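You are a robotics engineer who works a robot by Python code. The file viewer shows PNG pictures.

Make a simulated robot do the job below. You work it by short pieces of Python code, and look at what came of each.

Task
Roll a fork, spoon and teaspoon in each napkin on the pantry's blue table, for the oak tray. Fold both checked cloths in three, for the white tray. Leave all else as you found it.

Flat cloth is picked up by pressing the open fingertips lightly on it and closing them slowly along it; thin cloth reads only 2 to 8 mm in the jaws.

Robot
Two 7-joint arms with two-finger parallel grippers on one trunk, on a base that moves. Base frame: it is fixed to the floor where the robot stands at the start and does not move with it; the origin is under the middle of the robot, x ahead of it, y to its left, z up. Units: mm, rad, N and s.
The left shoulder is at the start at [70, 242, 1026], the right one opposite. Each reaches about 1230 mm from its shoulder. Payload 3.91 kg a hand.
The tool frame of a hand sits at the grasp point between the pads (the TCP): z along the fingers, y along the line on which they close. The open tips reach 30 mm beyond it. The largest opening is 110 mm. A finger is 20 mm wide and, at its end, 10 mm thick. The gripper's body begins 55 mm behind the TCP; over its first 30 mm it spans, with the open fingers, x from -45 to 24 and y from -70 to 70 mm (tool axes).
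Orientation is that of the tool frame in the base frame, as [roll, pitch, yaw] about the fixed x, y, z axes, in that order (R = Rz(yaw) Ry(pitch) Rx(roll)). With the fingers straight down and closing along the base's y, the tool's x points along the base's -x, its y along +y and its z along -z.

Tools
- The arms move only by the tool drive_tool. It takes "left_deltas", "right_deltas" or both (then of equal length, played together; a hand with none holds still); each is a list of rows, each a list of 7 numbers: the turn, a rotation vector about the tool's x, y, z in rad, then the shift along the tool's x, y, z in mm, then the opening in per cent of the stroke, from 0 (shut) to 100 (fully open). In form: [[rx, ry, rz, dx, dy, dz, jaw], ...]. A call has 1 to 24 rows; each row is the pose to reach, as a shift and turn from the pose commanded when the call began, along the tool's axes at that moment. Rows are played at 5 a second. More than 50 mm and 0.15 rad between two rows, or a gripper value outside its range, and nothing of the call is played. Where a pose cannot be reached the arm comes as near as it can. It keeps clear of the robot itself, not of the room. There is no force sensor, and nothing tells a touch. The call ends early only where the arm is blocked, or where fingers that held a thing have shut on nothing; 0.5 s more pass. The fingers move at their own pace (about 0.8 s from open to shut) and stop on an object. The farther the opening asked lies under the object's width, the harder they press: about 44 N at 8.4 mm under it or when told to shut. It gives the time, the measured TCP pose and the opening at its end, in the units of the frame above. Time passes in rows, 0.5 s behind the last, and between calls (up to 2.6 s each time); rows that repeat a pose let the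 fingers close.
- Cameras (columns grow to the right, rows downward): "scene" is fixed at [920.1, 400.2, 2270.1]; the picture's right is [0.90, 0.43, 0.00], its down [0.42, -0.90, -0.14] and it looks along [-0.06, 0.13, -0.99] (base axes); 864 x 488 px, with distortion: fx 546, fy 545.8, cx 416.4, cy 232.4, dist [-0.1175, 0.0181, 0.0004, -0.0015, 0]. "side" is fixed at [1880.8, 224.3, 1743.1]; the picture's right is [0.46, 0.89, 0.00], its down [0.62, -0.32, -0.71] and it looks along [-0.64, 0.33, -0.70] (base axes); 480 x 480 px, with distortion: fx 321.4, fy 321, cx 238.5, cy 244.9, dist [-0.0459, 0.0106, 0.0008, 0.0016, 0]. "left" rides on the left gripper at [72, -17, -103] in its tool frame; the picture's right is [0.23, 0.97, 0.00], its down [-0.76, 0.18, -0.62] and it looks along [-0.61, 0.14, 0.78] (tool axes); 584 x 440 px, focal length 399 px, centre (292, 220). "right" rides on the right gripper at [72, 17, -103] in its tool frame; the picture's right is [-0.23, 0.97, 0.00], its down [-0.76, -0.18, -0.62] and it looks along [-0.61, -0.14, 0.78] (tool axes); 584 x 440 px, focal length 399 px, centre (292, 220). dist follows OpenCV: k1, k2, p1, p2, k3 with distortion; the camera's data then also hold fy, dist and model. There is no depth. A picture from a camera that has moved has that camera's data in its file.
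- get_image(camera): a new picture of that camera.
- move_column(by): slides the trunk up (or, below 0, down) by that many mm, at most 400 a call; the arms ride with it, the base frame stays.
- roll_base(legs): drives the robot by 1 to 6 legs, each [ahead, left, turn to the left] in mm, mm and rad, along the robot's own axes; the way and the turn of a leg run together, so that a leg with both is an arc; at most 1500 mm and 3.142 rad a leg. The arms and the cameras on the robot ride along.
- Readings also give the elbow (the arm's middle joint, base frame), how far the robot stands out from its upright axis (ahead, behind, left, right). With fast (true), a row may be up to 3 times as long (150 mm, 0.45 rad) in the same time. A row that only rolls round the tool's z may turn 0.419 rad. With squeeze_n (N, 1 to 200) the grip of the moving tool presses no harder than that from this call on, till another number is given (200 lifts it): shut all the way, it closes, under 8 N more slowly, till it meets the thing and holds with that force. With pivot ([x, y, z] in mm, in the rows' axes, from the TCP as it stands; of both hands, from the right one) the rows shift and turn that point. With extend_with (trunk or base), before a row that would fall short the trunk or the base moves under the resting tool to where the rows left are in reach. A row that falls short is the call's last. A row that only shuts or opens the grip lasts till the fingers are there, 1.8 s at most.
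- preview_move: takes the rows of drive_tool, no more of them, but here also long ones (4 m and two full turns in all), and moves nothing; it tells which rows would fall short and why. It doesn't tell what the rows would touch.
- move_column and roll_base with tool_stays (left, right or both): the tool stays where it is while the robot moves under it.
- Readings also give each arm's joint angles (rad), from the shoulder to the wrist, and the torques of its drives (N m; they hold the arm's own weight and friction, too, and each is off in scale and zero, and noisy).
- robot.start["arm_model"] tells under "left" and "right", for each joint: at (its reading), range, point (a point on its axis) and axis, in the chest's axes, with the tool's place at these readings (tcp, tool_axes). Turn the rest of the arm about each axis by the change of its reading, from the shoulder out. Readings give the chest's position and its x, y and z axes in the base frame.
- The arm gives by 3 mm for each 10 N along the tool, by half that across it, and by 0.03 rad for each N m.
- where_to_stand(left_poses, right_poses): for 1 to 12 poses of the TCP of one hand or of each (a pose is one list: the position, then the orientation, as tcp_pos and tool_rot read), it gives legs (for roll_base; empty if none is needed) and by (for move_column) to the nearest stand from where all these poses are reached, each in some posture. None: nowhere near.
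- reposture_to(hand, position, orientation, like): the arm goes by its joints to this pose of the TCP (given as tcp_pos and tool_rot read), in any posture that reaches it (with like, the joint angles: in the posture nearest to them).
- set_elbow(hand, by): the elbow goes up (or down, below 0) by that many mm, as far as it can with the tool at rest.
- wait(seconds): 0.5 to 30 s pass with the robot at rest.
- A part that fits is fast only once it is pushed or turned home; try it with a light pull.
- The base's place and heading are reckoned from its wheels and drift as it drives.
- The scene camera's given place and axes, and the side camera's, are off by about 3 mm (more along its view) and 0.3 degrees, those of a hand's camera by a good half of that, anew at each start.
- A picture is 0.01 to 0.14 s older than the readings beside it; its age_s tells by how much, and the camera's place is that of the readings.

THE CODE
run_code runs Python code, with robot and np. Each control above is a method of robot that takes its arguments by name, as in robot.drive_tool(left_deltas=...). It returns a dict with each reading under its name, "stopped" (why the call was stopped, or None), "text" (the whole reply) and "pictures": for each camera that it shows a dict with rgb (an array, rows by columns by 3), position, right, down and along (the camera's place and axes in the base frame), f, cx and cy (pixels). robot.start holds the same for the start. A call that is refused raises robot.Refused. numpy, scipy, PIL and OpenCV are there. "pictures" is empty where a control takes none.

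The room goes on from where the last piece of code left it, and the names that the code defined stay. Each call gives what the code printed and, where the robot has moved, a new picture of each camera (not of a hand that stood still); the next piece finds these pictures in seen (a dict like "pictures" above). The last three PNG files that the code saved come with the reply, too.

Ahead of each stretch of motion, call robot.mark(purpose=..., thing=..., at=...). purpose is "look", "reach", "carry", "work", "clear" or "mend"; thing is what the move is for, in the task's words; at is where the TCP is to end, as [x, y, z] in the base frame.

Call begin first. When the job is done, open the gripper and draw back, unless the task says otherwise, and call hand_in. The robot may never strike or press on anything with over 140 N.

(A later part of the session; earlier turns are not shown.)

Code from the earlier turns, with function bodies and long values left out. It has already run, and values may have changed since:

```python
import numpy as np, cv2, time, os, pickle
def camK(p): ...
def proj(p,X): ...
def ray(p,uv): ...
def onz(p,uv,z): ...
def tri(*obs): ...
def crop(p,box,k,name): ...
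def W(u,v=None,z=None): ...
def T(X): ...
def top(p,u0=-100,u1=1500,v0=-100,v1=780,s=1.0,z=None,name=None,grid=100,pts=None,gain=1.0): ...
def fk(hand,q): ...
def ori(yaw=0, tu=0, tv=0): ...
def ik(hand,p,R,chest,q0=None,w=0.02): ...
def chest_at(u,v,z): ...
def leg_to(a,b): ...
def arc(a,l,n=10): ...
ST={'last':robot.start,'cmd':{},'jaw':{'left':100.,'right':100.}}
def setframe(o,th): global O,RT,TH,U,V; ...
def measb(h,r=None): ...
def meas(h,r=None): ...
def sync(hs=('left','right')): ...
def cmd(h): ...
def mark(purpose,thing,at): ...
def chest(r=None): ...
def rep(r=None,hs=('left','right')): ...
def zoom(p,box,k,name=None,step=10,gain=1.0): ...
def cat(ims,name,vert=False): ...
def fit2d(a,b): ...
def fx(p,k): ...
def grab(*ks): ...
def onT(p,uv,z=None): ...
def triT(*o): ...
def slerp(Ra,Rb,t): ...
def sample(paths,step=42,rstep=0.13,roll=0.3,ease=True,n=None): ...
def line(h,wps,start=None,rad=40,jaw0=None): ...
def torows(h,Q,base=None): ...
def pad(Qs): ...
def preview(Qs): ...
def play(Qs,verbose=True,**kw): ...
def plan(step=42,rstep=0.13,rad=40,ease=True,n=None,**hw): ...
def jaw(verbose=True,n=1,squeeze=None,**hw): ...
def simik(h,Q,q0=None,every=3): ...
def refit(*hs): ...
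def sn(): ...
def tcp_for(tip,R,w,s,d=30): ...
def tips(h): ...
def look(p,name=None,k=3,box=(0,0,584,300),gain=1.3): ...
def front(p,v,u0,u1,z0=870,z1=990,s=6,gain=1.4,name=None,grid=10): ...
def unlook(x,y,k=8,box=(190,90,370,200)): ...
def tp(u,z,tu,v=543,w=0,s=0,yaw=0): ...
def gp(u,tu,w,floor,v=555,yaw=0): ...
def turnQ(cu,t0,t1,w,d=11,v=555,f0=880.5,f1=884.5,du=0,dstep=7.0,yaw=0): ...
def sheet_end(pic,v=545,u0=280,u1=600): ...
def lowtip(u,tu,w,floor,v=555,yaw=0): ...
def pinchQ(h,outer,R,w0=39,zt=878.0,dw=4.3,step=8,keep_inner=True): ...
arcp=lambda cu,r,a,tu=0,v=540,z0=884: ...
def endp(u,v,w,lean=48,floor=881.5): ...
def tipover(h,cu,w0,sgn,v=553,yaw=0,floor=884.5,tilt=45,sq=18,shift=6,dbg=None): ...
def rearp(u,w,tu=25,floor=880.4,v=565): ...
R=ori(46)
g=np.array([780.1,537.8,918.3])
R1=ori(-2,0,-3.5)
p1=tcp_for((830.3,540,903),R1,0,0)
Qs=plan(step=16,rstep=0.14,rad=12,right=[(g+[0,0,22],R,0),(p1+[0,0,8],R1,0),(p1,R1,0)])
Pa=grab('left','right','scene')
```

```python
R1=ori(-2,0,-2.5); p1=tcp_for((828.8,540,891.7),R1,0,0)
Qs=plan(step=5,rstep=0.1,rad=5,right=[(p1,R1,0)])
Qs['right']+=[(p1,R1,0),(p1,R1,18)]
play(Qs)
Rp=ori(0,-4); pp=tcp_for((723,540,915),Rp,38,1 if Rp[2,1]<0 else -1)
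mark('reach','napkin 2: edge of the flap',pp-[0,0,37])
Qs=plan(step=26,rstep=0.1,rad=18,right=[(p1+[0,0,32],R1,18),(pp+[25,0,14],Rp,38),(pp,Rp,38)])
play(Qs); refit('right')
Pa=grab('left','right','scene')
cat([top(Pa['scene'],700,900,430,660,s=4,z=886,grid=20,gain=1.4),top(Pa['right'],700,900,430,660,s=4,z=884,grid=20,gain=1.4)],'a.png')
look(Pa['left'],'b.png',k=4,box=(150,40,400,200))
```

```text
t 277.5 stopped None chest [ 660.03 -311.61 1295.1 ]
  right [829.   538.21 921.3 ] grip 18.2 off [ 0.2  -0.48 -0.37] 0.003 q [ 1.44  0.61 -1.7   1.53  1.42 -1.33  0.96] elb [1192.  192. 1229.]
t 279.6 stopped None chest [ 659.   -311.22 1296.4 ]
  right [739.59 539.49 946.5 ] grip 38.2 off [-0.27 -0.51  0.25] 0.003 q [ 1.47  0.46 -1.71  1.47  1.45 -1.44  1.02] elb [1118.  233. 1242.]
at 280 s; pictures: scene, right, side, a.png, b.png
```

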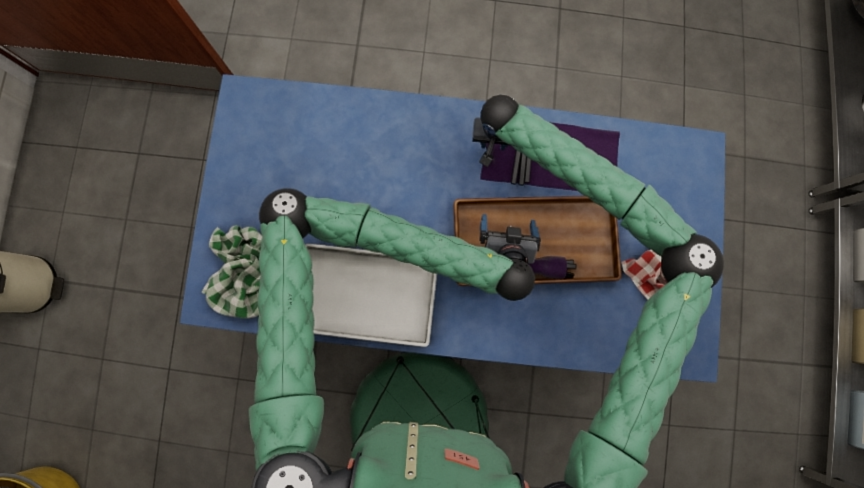

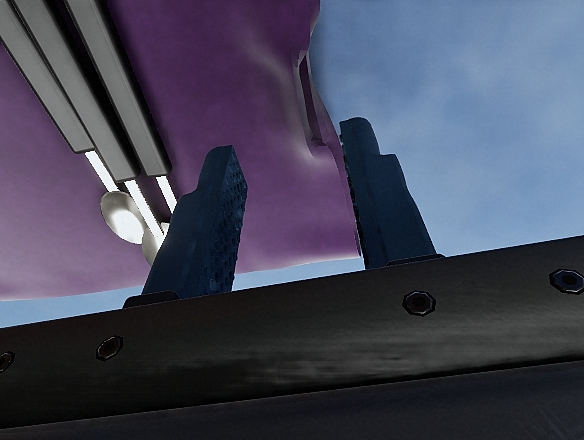

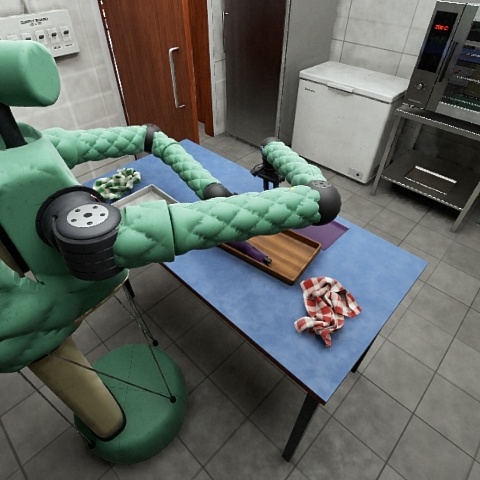

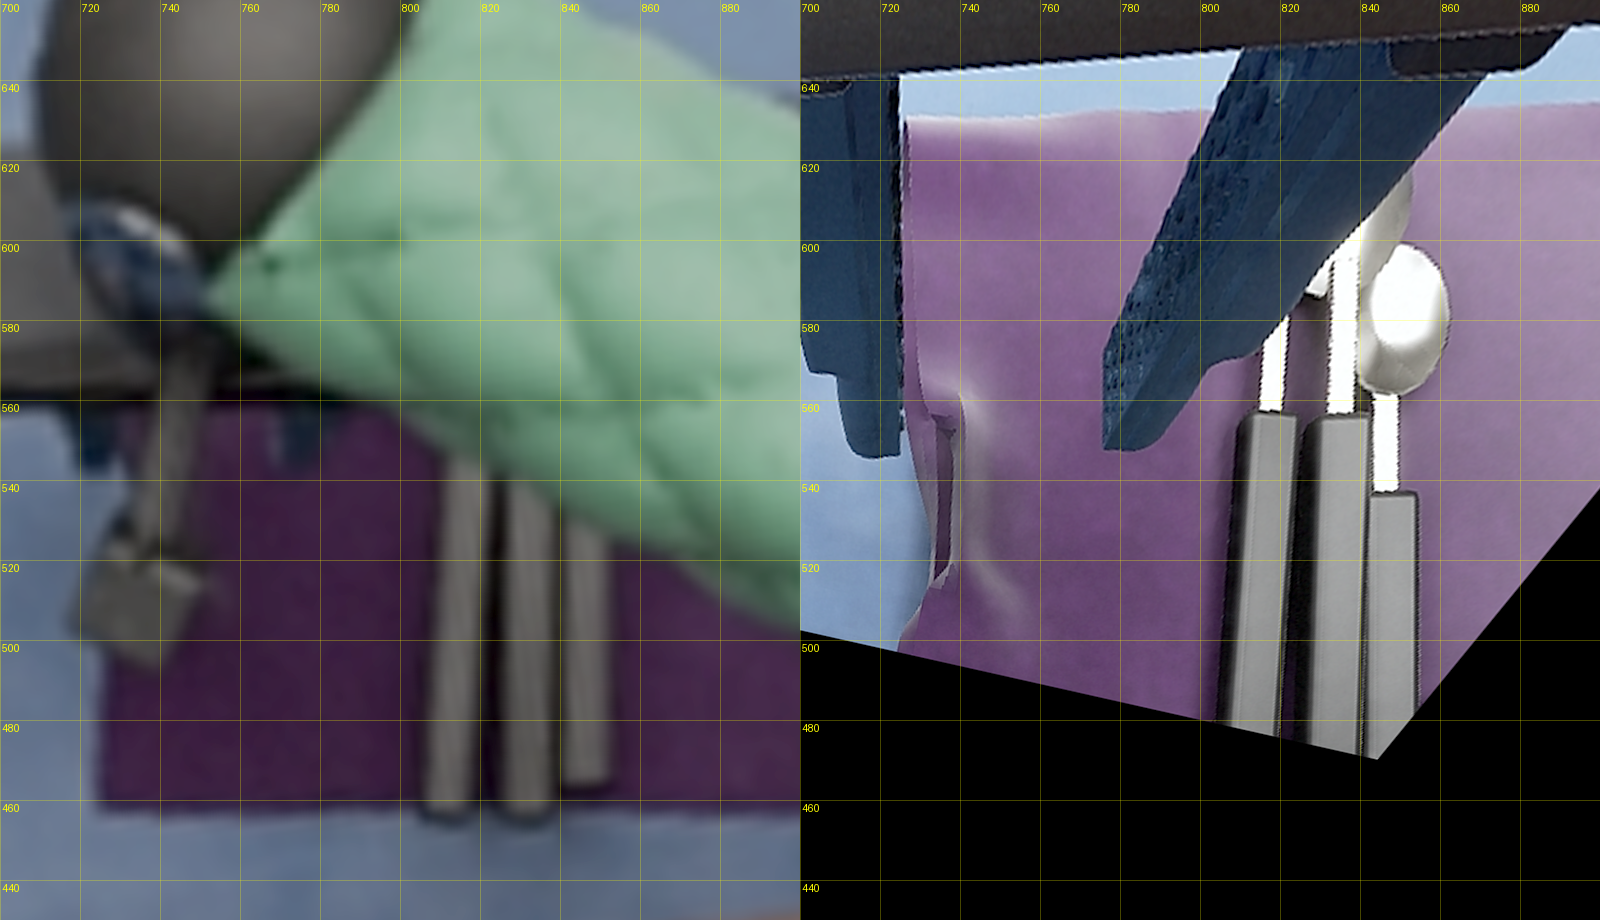

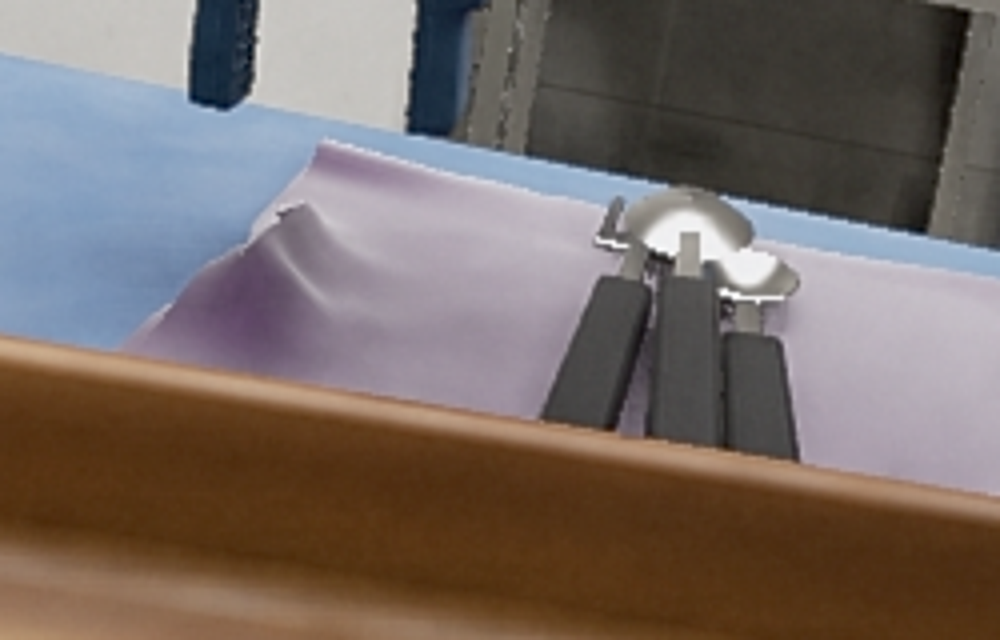

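```python
Q=pinchQ('right',(722,538),Rp,w0=38,zt=878.0)
play({'right':Q},squeeze_n=25)
Pa=grab('left','right'); print(tips('right'))
cat([look(Pa['left'],k=3,box=(150,40,420,200)),look(Pa['right'],k=2.2,box=(100,0,470,260))],'b.png',vert=True)
```

```text
t 283.6 stopped None chest [ 659.   -312.08 1294.4 ]
  right [752.06 538.57 911.2 ] grip 2.3 off [0.92 0.57 2.  ] 0.005 q [ 1.44  0.47 -1.72  1.46  1.43 -1.4   1.  ] elb [1123.  229. 1225.]
(array([752.94, 538.56, 881.19]), array([755.23, 538.55, 881.35]))
at 284 s; pictures: scene, right, side, b.png
```

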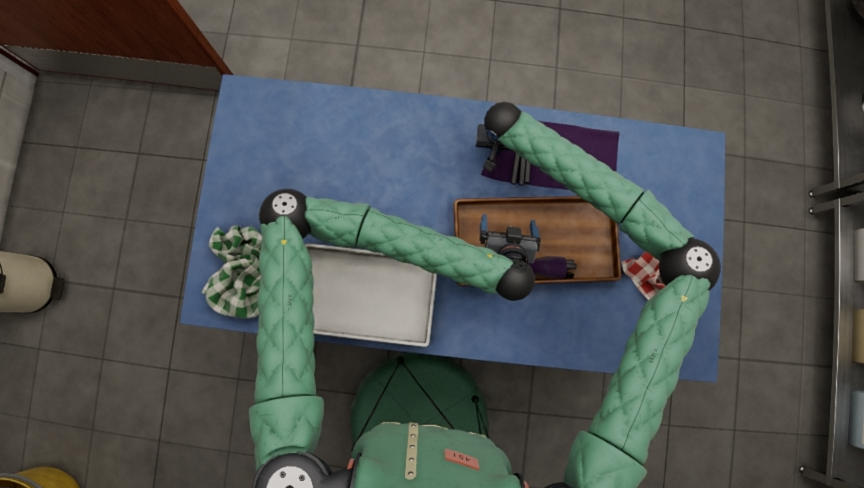

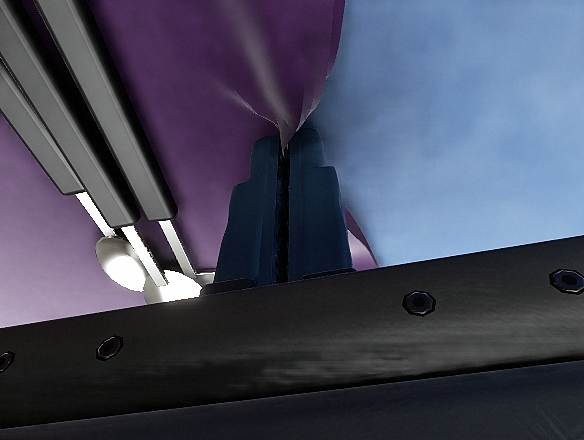

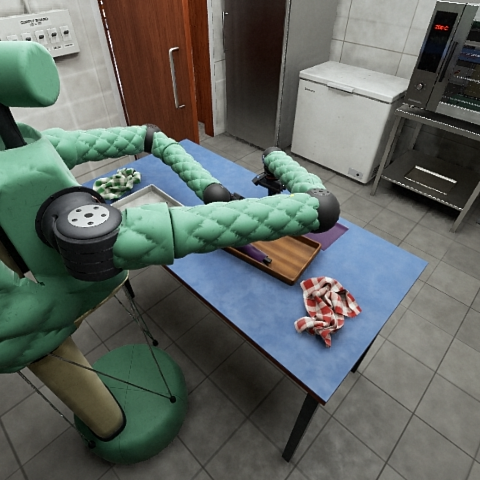

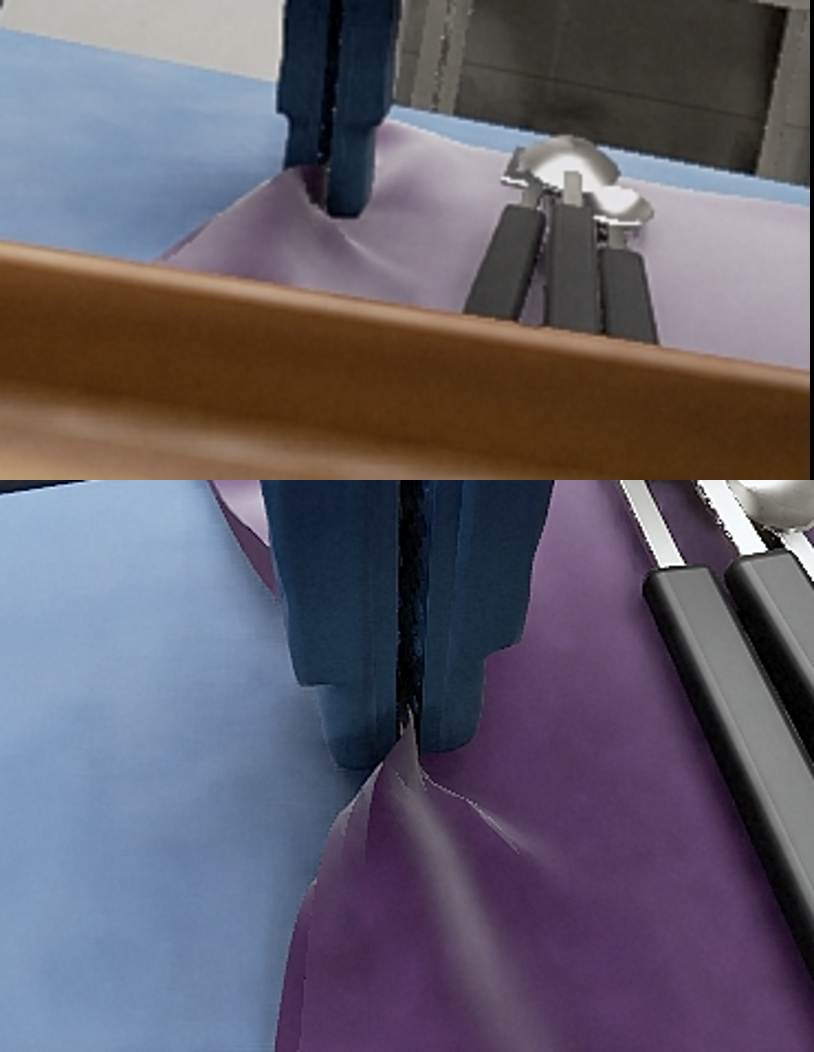

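```python
mark('work','napkin 2: fold the flap over the cutlery',tp(860,895,55,538)[0])
wps=[arcp(807,52,a,tu,538) for a,tu in ((22,-6),(48,0),(75,12),(100,25),(125,38))]+[tp(852,908,50,538),tp(860,895,55,538)]
Qs=plan(step=11,rstep=0.09,rad=12,right=wps)
play(Qs)
Pa=grab('left','right','scene')
cat([front(Pa['left'],500,770,930,870,960,s=6),look(Pa['right'],k=1.6,box=(0,0,584,340))],'a.png',vert=True)
top(Pa['scene'],740,1120,420,680,s=3,name='c.png',gain=1.4)
```

```text
t 287.6 stopped None chest [ 661.34 -312.1  1295.2 ]
  right [884.95 538.23 913.  ] grip 2.1 off [0.37 0.23 0.79] 0.002 q [ 1.04  0.79 -1.24  1.41  2.14 -1.05  0.24] elb [1267.   89. 1101.]
at 288 s; pictures: scene, right, side, a.png, c.png
```

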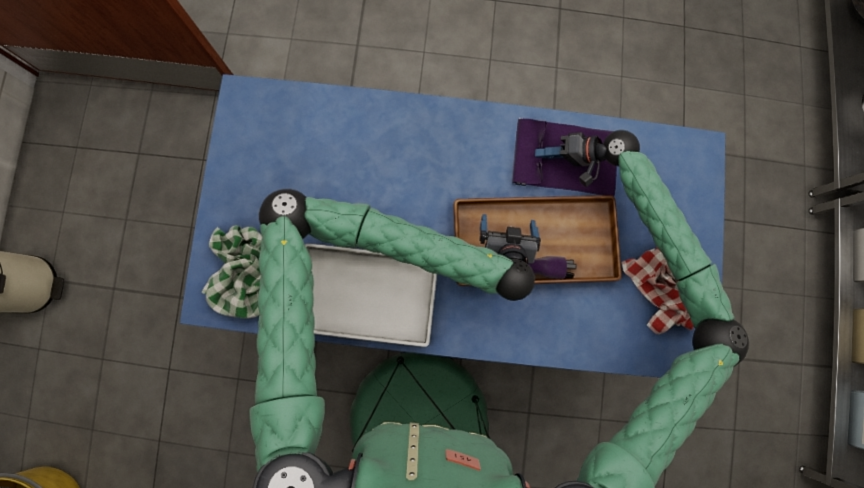

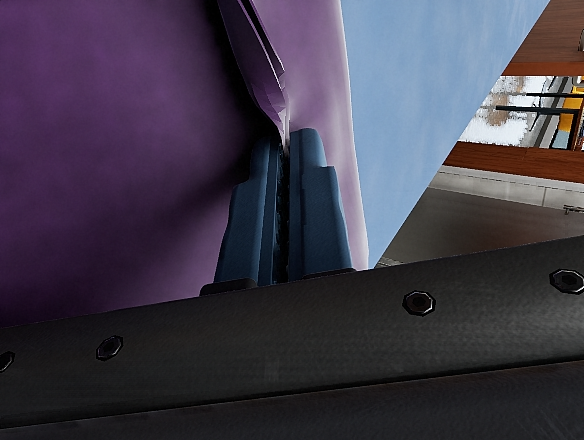

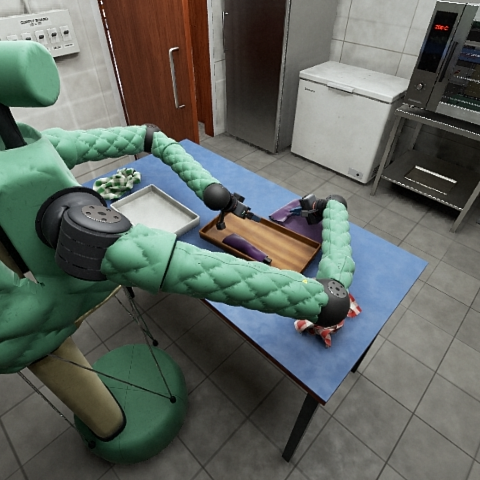

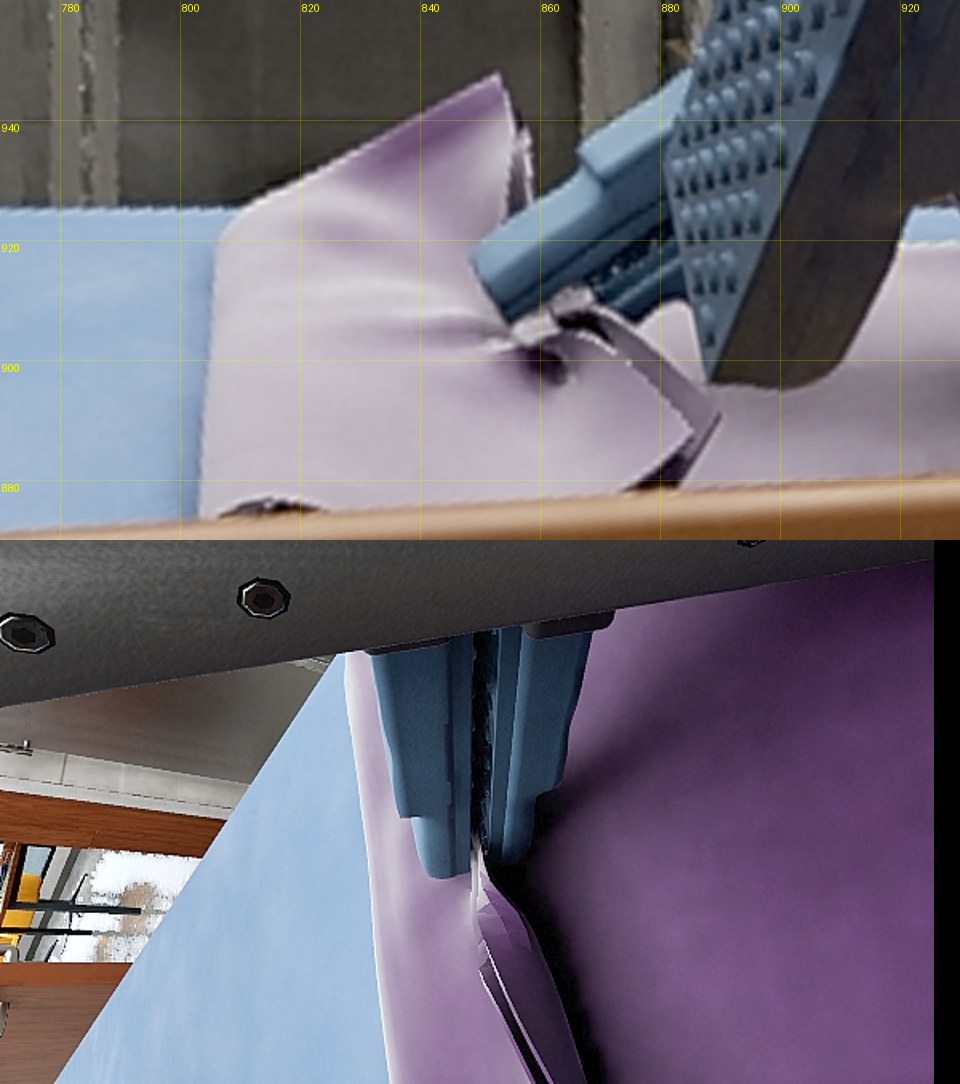

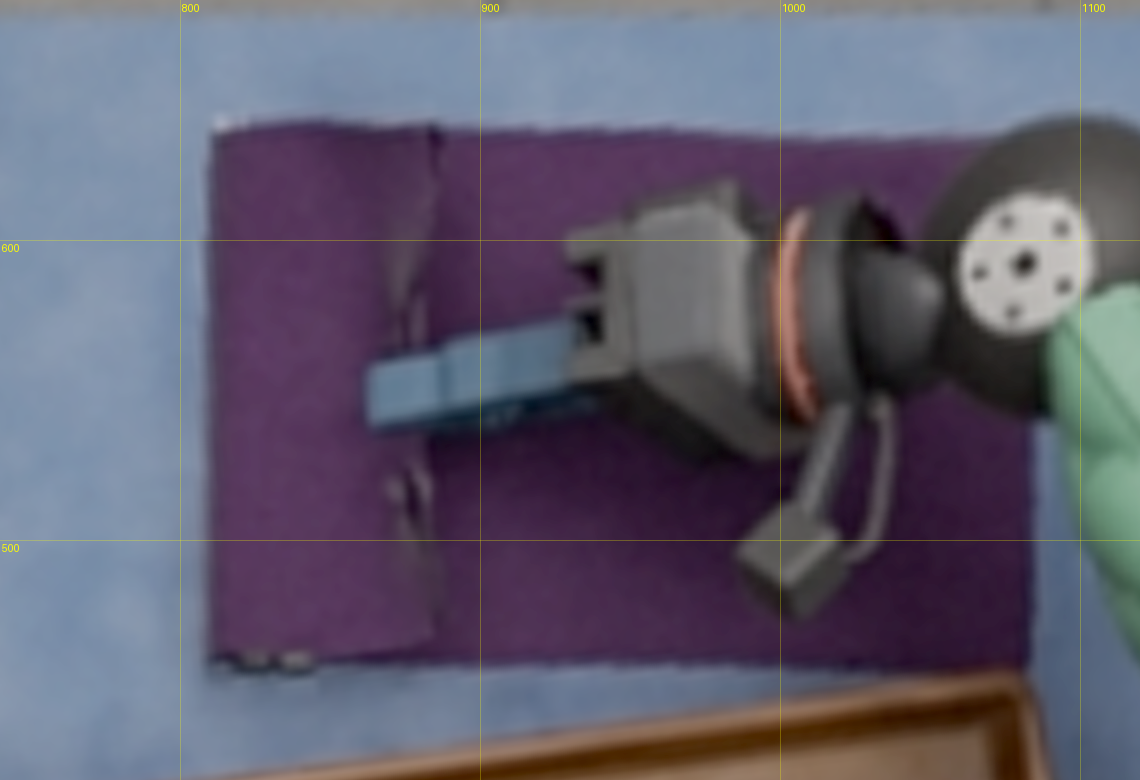

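```python
mark('clear','napkin 2: flap',tp(895,905,50,538)[0])
p,R=cmd('right')
Q=[(p+[0,0,2],R,9),(p+[1,0,3.5],R,12)]
play({'right':Q},False)
Rp=ori(0,4); pp=tcp_for((1087,543,912),Rp,38,1 if Rp[2,1]<0 else -1)
mark('reach','napkin 2: free end',pp-[0,0,34])
Qs=plan(step=36,rstep=0.13,rad=30,right=[(*tp(892,903,55,538),12),(*tp(1000,935,25,541),30),(pp,Rp,38)])
play(Qs); refit('right')
Pa=grab('left','right','scene')
front(Pa['left'],480,770,930,870,960,s=6,name='b.png')
cat([top(Pa['scene'],760,1120,420,680,s=2.5,grid=20,gain=1.4),top(Pa['right'],980,1140,420,680,s=2.5,z=882,grid=20,gain=1.4)],'a.png')
```

```text
t 291.2 stopped None chest [ 662.   -312.34 1295.  ]
  right [1070.16  542.78  944.2 ] grip 38.2 off [ 0.02 -0.22  0.95] 0.005 q [ 1.38  0.89 -1.56  1.46  1.51 -1.37  0.55] elb [1307.   92. 1225.]
at 291 s; pictures: scene, right, side, b.png, a.png
```

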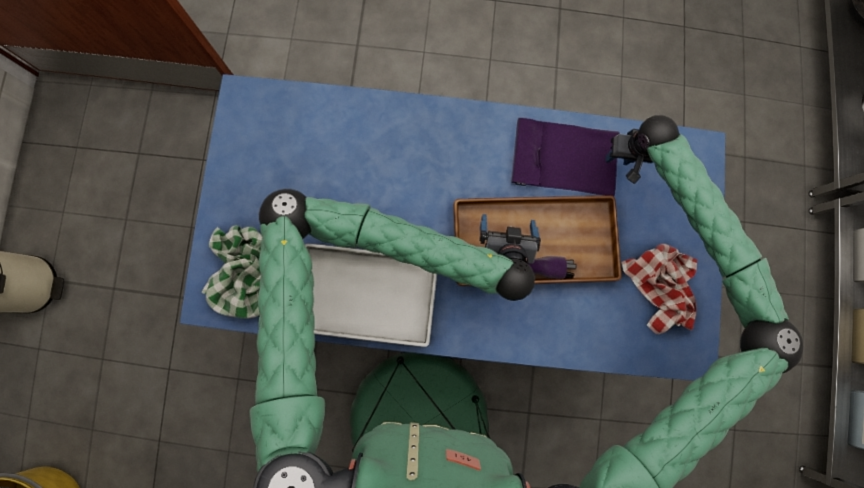

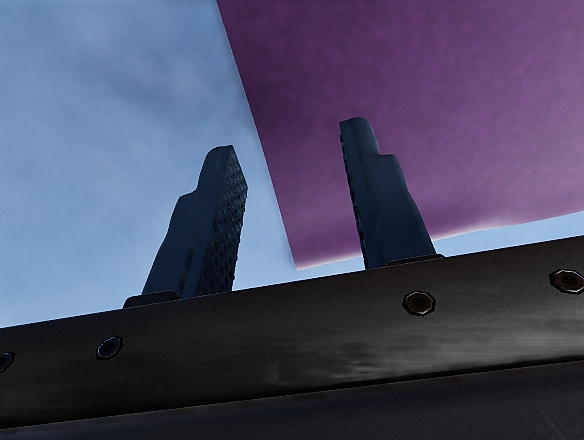

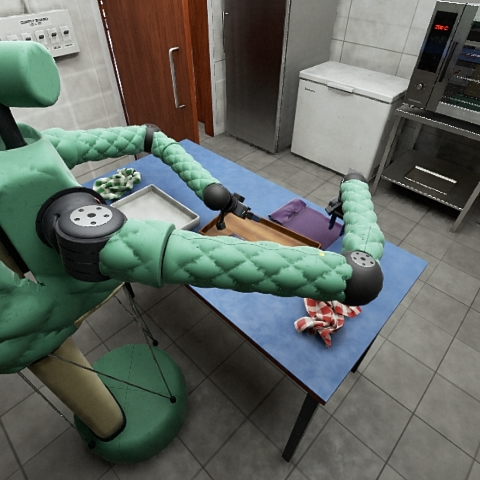

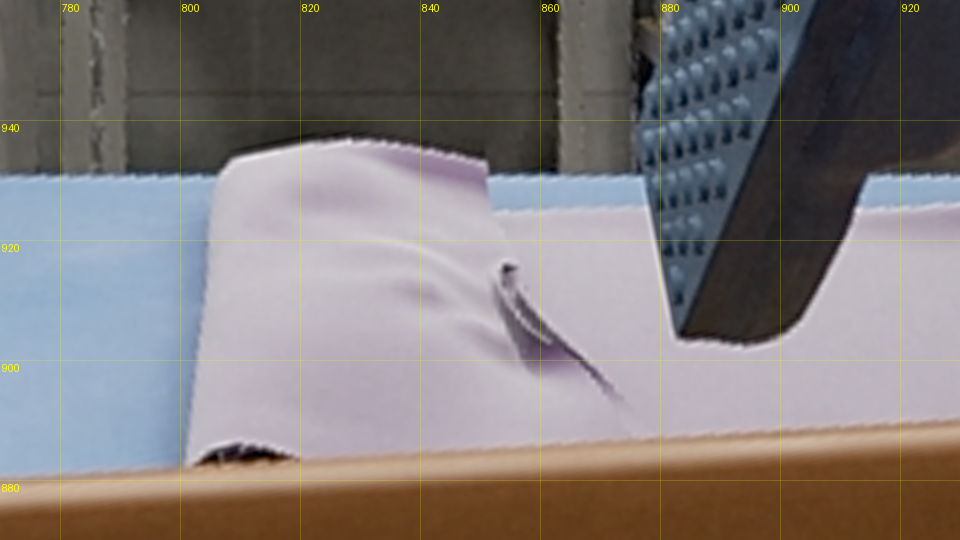

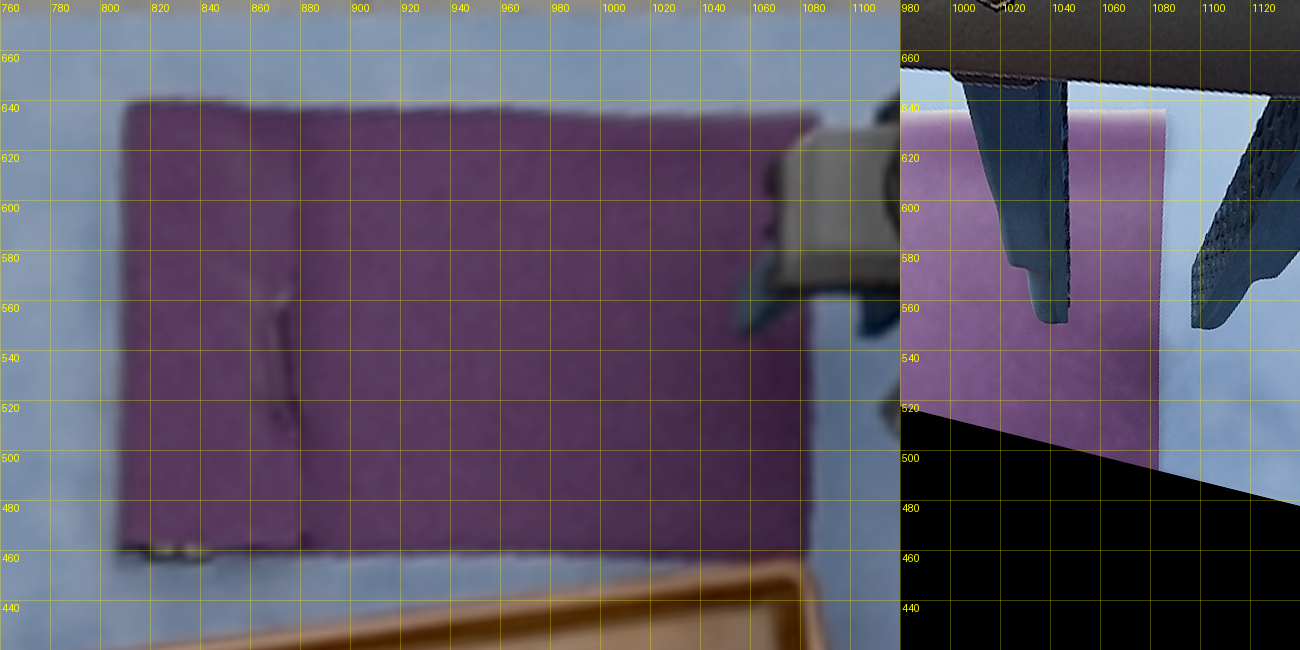

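```python
Q=pinchQ('right',(1089.5,544),Rp,w0=38,zt=878.0)
play({'right':Q},squeeze_n=25); print(tips('right'))
Pa=grab('right'); im0=look(Pa['right'],k=2.2,box=(100,0,470,260))
assert ST['last']['right_grip_width']>1.5
mark('work','napkin 2: wrap the free end over the cutlery',arcp(858,196,92,0,544)[0])
wps=[arcp(858,r,a,tu,544) for a,tu,r in ((172,10,197),(158,20,197),(142,24,197),(126,20,197),(110,12,196),(92,0,196))]
Qs=plan(step=28,rstep=0.1,rad=25,right=wps)
play(Qs)
Pa=grab('left','right','scene')
cat([front(Pa['left'],480,770,930,870,960,s=5),im0],'b.png',vert=True)
top(Pa['scene'],760,1120,420,680,s=2.5,grid=20,gain=1.4,name='a.png')
```

```text
t 295.2 stopped None chest [ 661.12 -312.98 1294.6 ]
  right [1059.44  544.65  911.4 ] grip 1.8 off [-0.92  0.65  2.2 ] 0.004 q [ 1.35  0.87 -1.58  1.44  1.51 -1.33  0.55] elb [1298.  100. 1211.]
(array([1056.33,  544.65,  881.55]), array([1058.13,  544.65,  881.42]))
t 298.8 stopped None chest [ 659.94 -311.57 1293.7 ]
  right [ 863.69  544.47 1110.  ] grip 1.8 off [-1.15  0.47  0.12] 0.006 q [ 1.58  0.67 -1.56  1.56  1.58 -1.58  0.87] elb [1218.  180. 1300.]
at 299 s; pictures: scene, right, side, b.png, a.png
```

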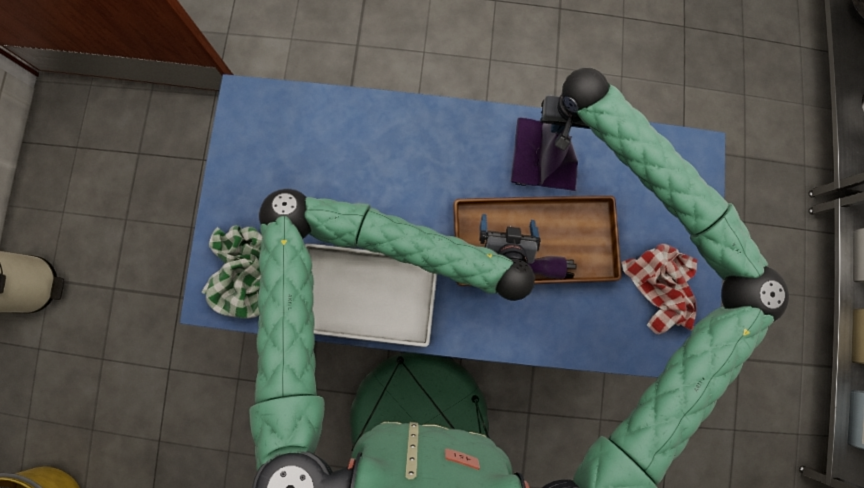

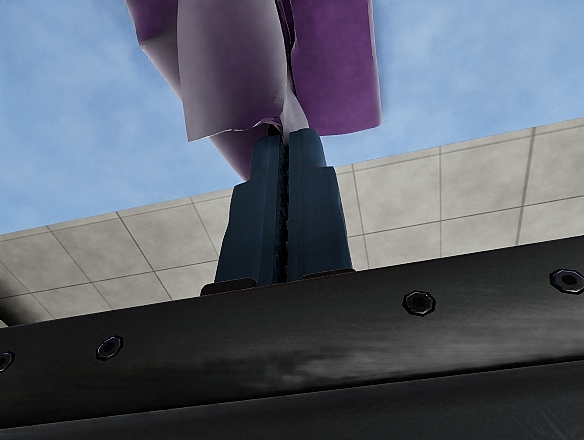

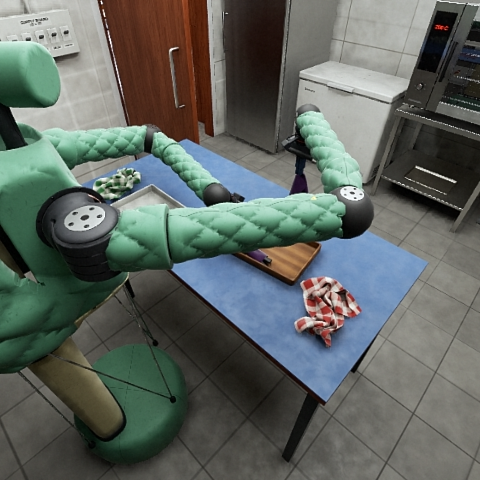

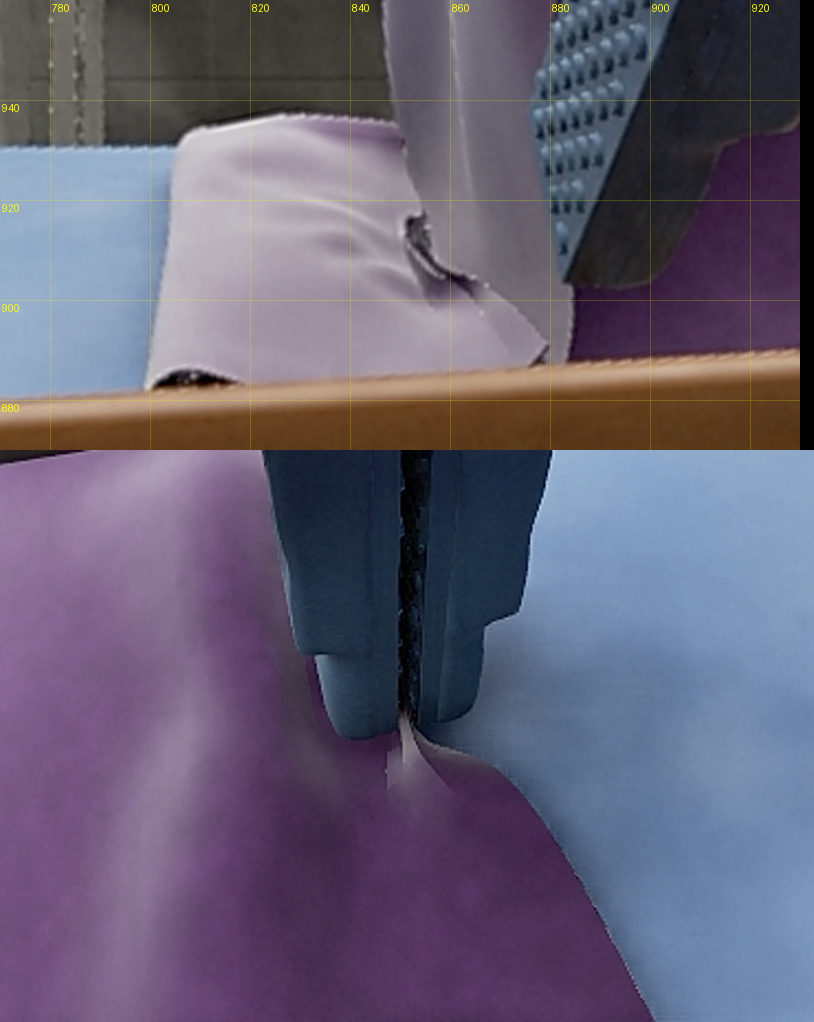

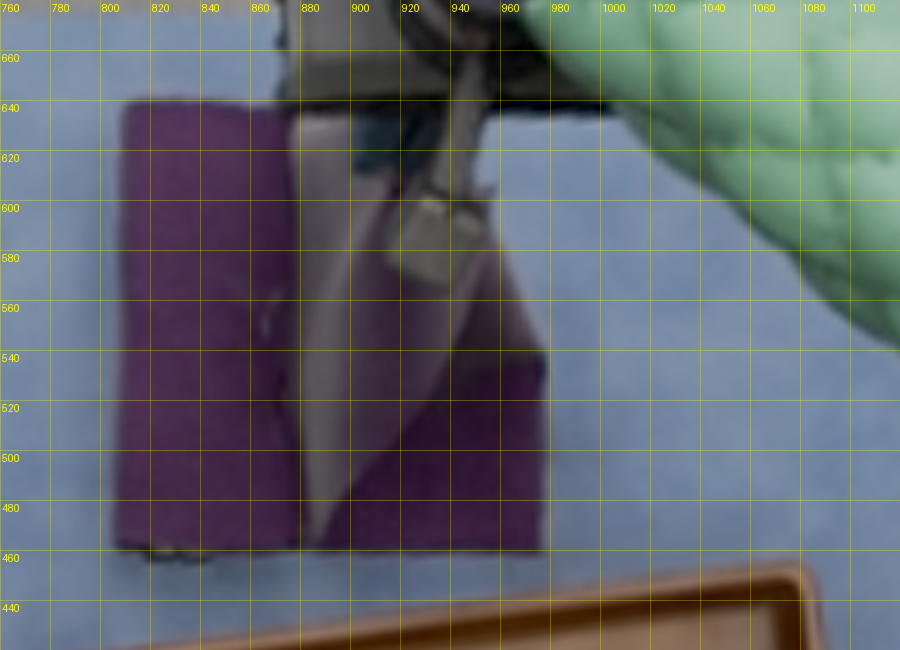

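```python
look(Pa['left'],'a.png',k=2,box=(0,0,584,440))
look(Pa['right'],'b.png',k=3,box=(80,0,420,220),gain=1.6)
zoom(sn()['side'],(260,130,340,240),8,'c.png',gain=1.6)
```

```text
at 299 s; pictures: a.png, b.png, c.png
```

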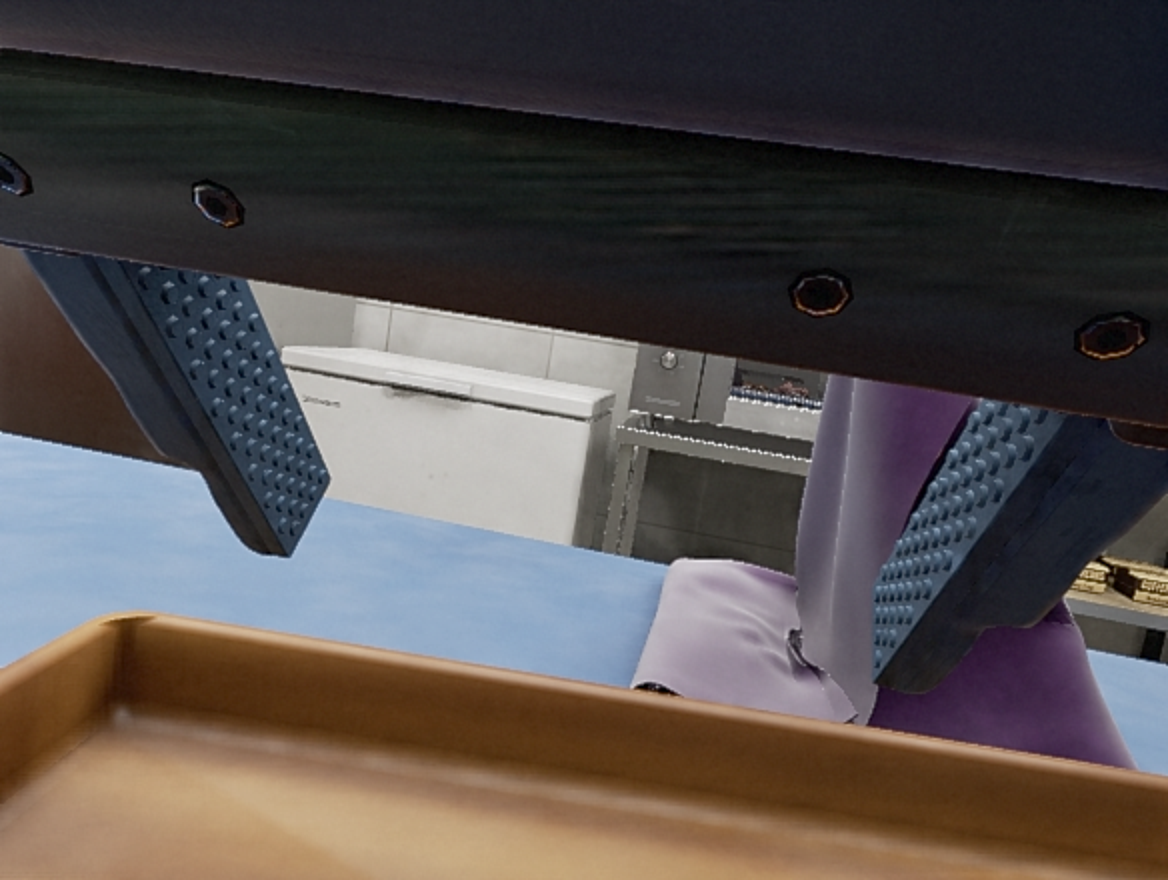

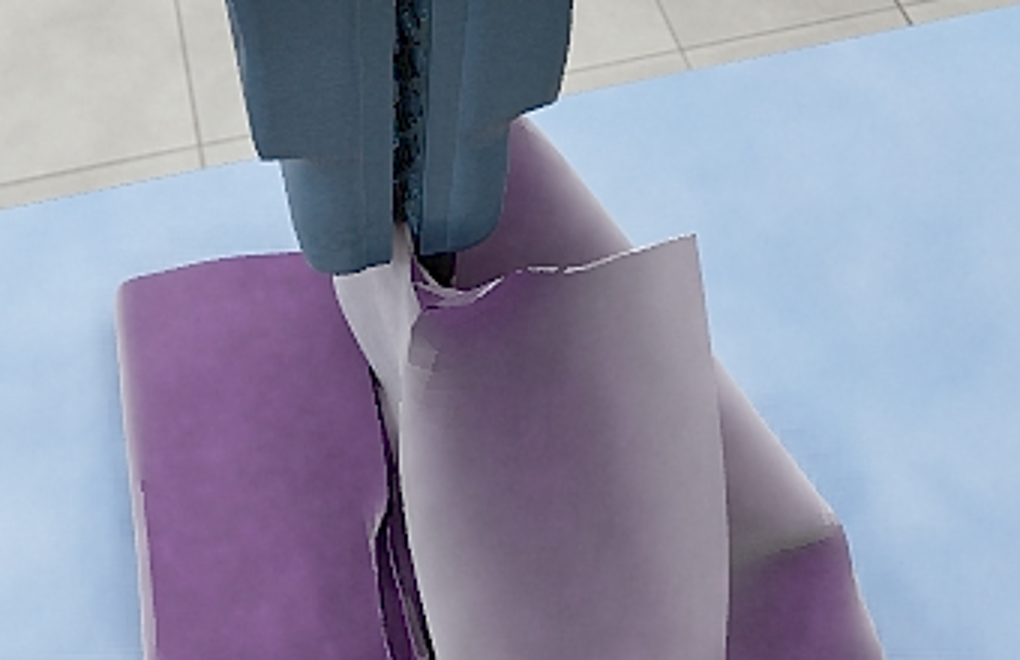

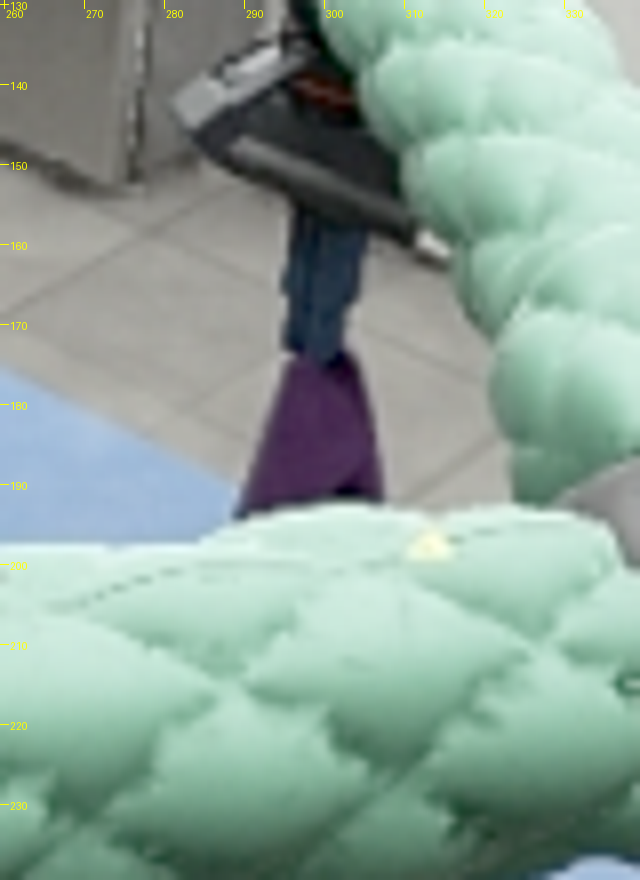

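```python
mark('work','napkin 2: wrap the free end over the cutlery',tp(675,893,-50,544)[0])
wps=[arcp(855,r,a,tu,544,897) for a,tu,r in ((75,-10,183),(58,-20,183),(42,-30,183),(26,-40,183),(12,-47,182))]+[tp(675,903,-50,544)]
Qs=plan(step=26,rstep=0.1,rad=25,right=wps)
play(Qs)
Pa=grab('left','right','scene')
cat([look(Pa['left'],k=2.4,box=(100,0,584,220)),look(Pa['right'],k=1.8,box=(0,0,584,300))],'b.png',vert=True)
top(Pa['scene'],620,1020,420,680,s=2.5,grid=20,gain=1.4,name='a.png')
```

```text
t 302.9 stopped None chest [ 656.58 -310.85 1296.1 ]
  right [651.81 544.54 921.8 ] grip 1.8 off [-0.21  0.54 -0.48] 0.004 q [ 1.56  0.   -2.09  1.13  1.39 -1.88  1.1 ] elb [ 881.  280. 1272.]
at 303 s; pictures: scene, right, side, b.png, a.png
```

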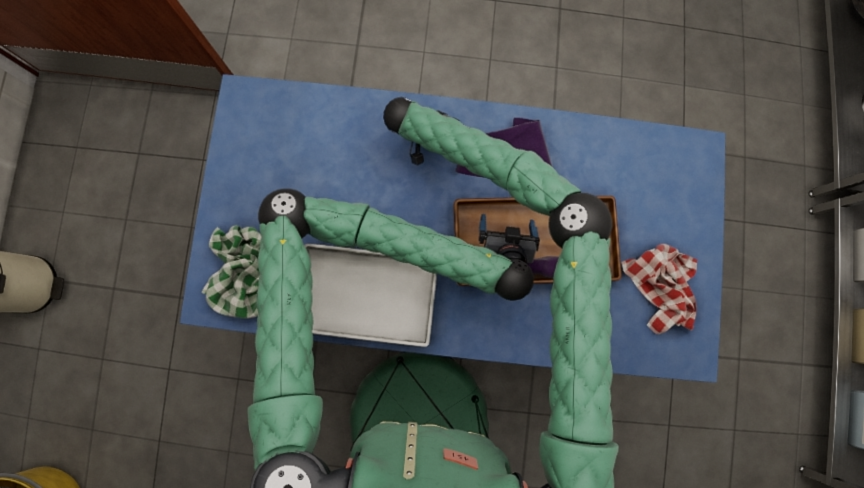

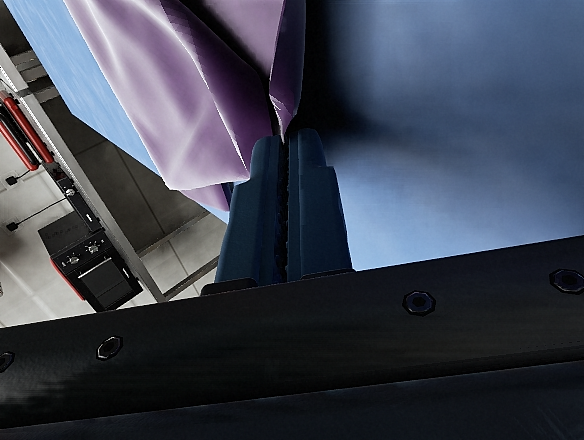

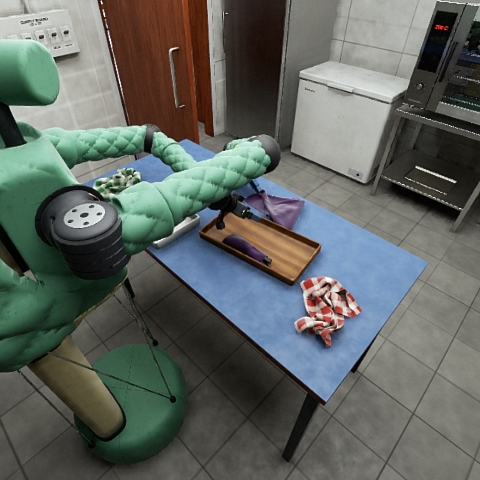

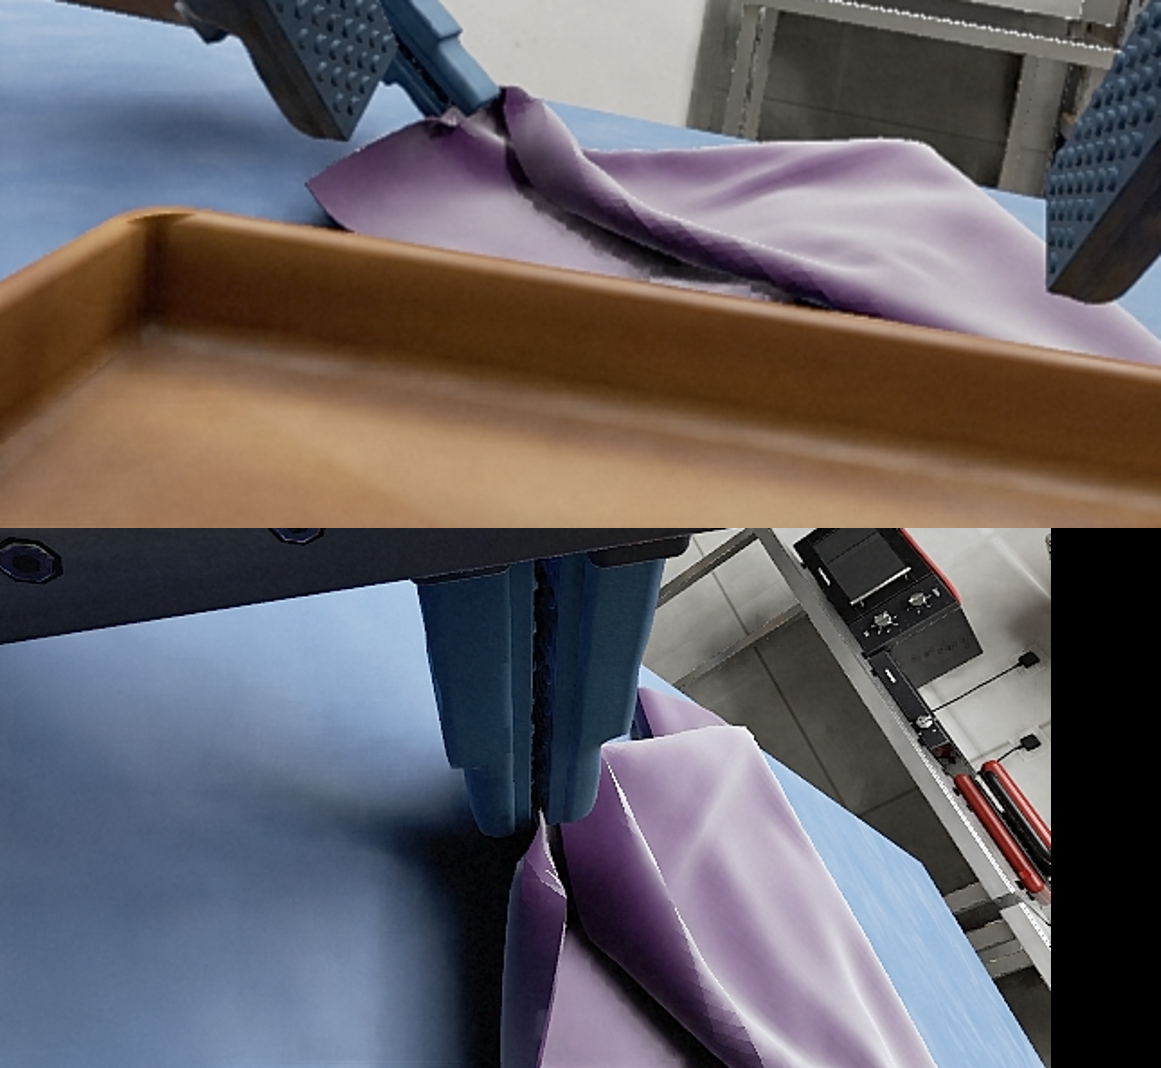

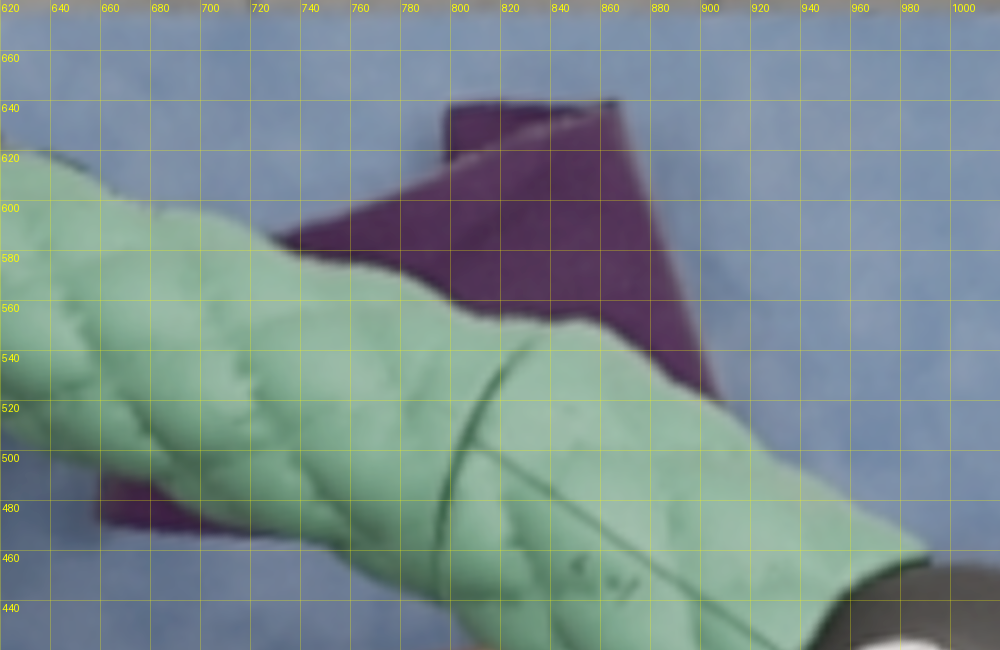

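```python
Pa=grab('left','right','scene','side')
top(Pa['side'],620,1020,420,680,s=2.5,z=890,grid=20,gain=1.3,name='a.png')
cat([top(Pa['left'],620,1020,420,680,s=2.5,z=890,grid=20,gain=1.3),top(Pa['right'],620,1020,420,680,s=2.5,z=895,grid=20,gain=1.3)],'b.png',vert=True)
look(Pa['left'],'c.png',k=5,box=(200,60,440,200),gain=1.5)
```

```text
at 303 s; pictures: a.png, b.png, c.png
```

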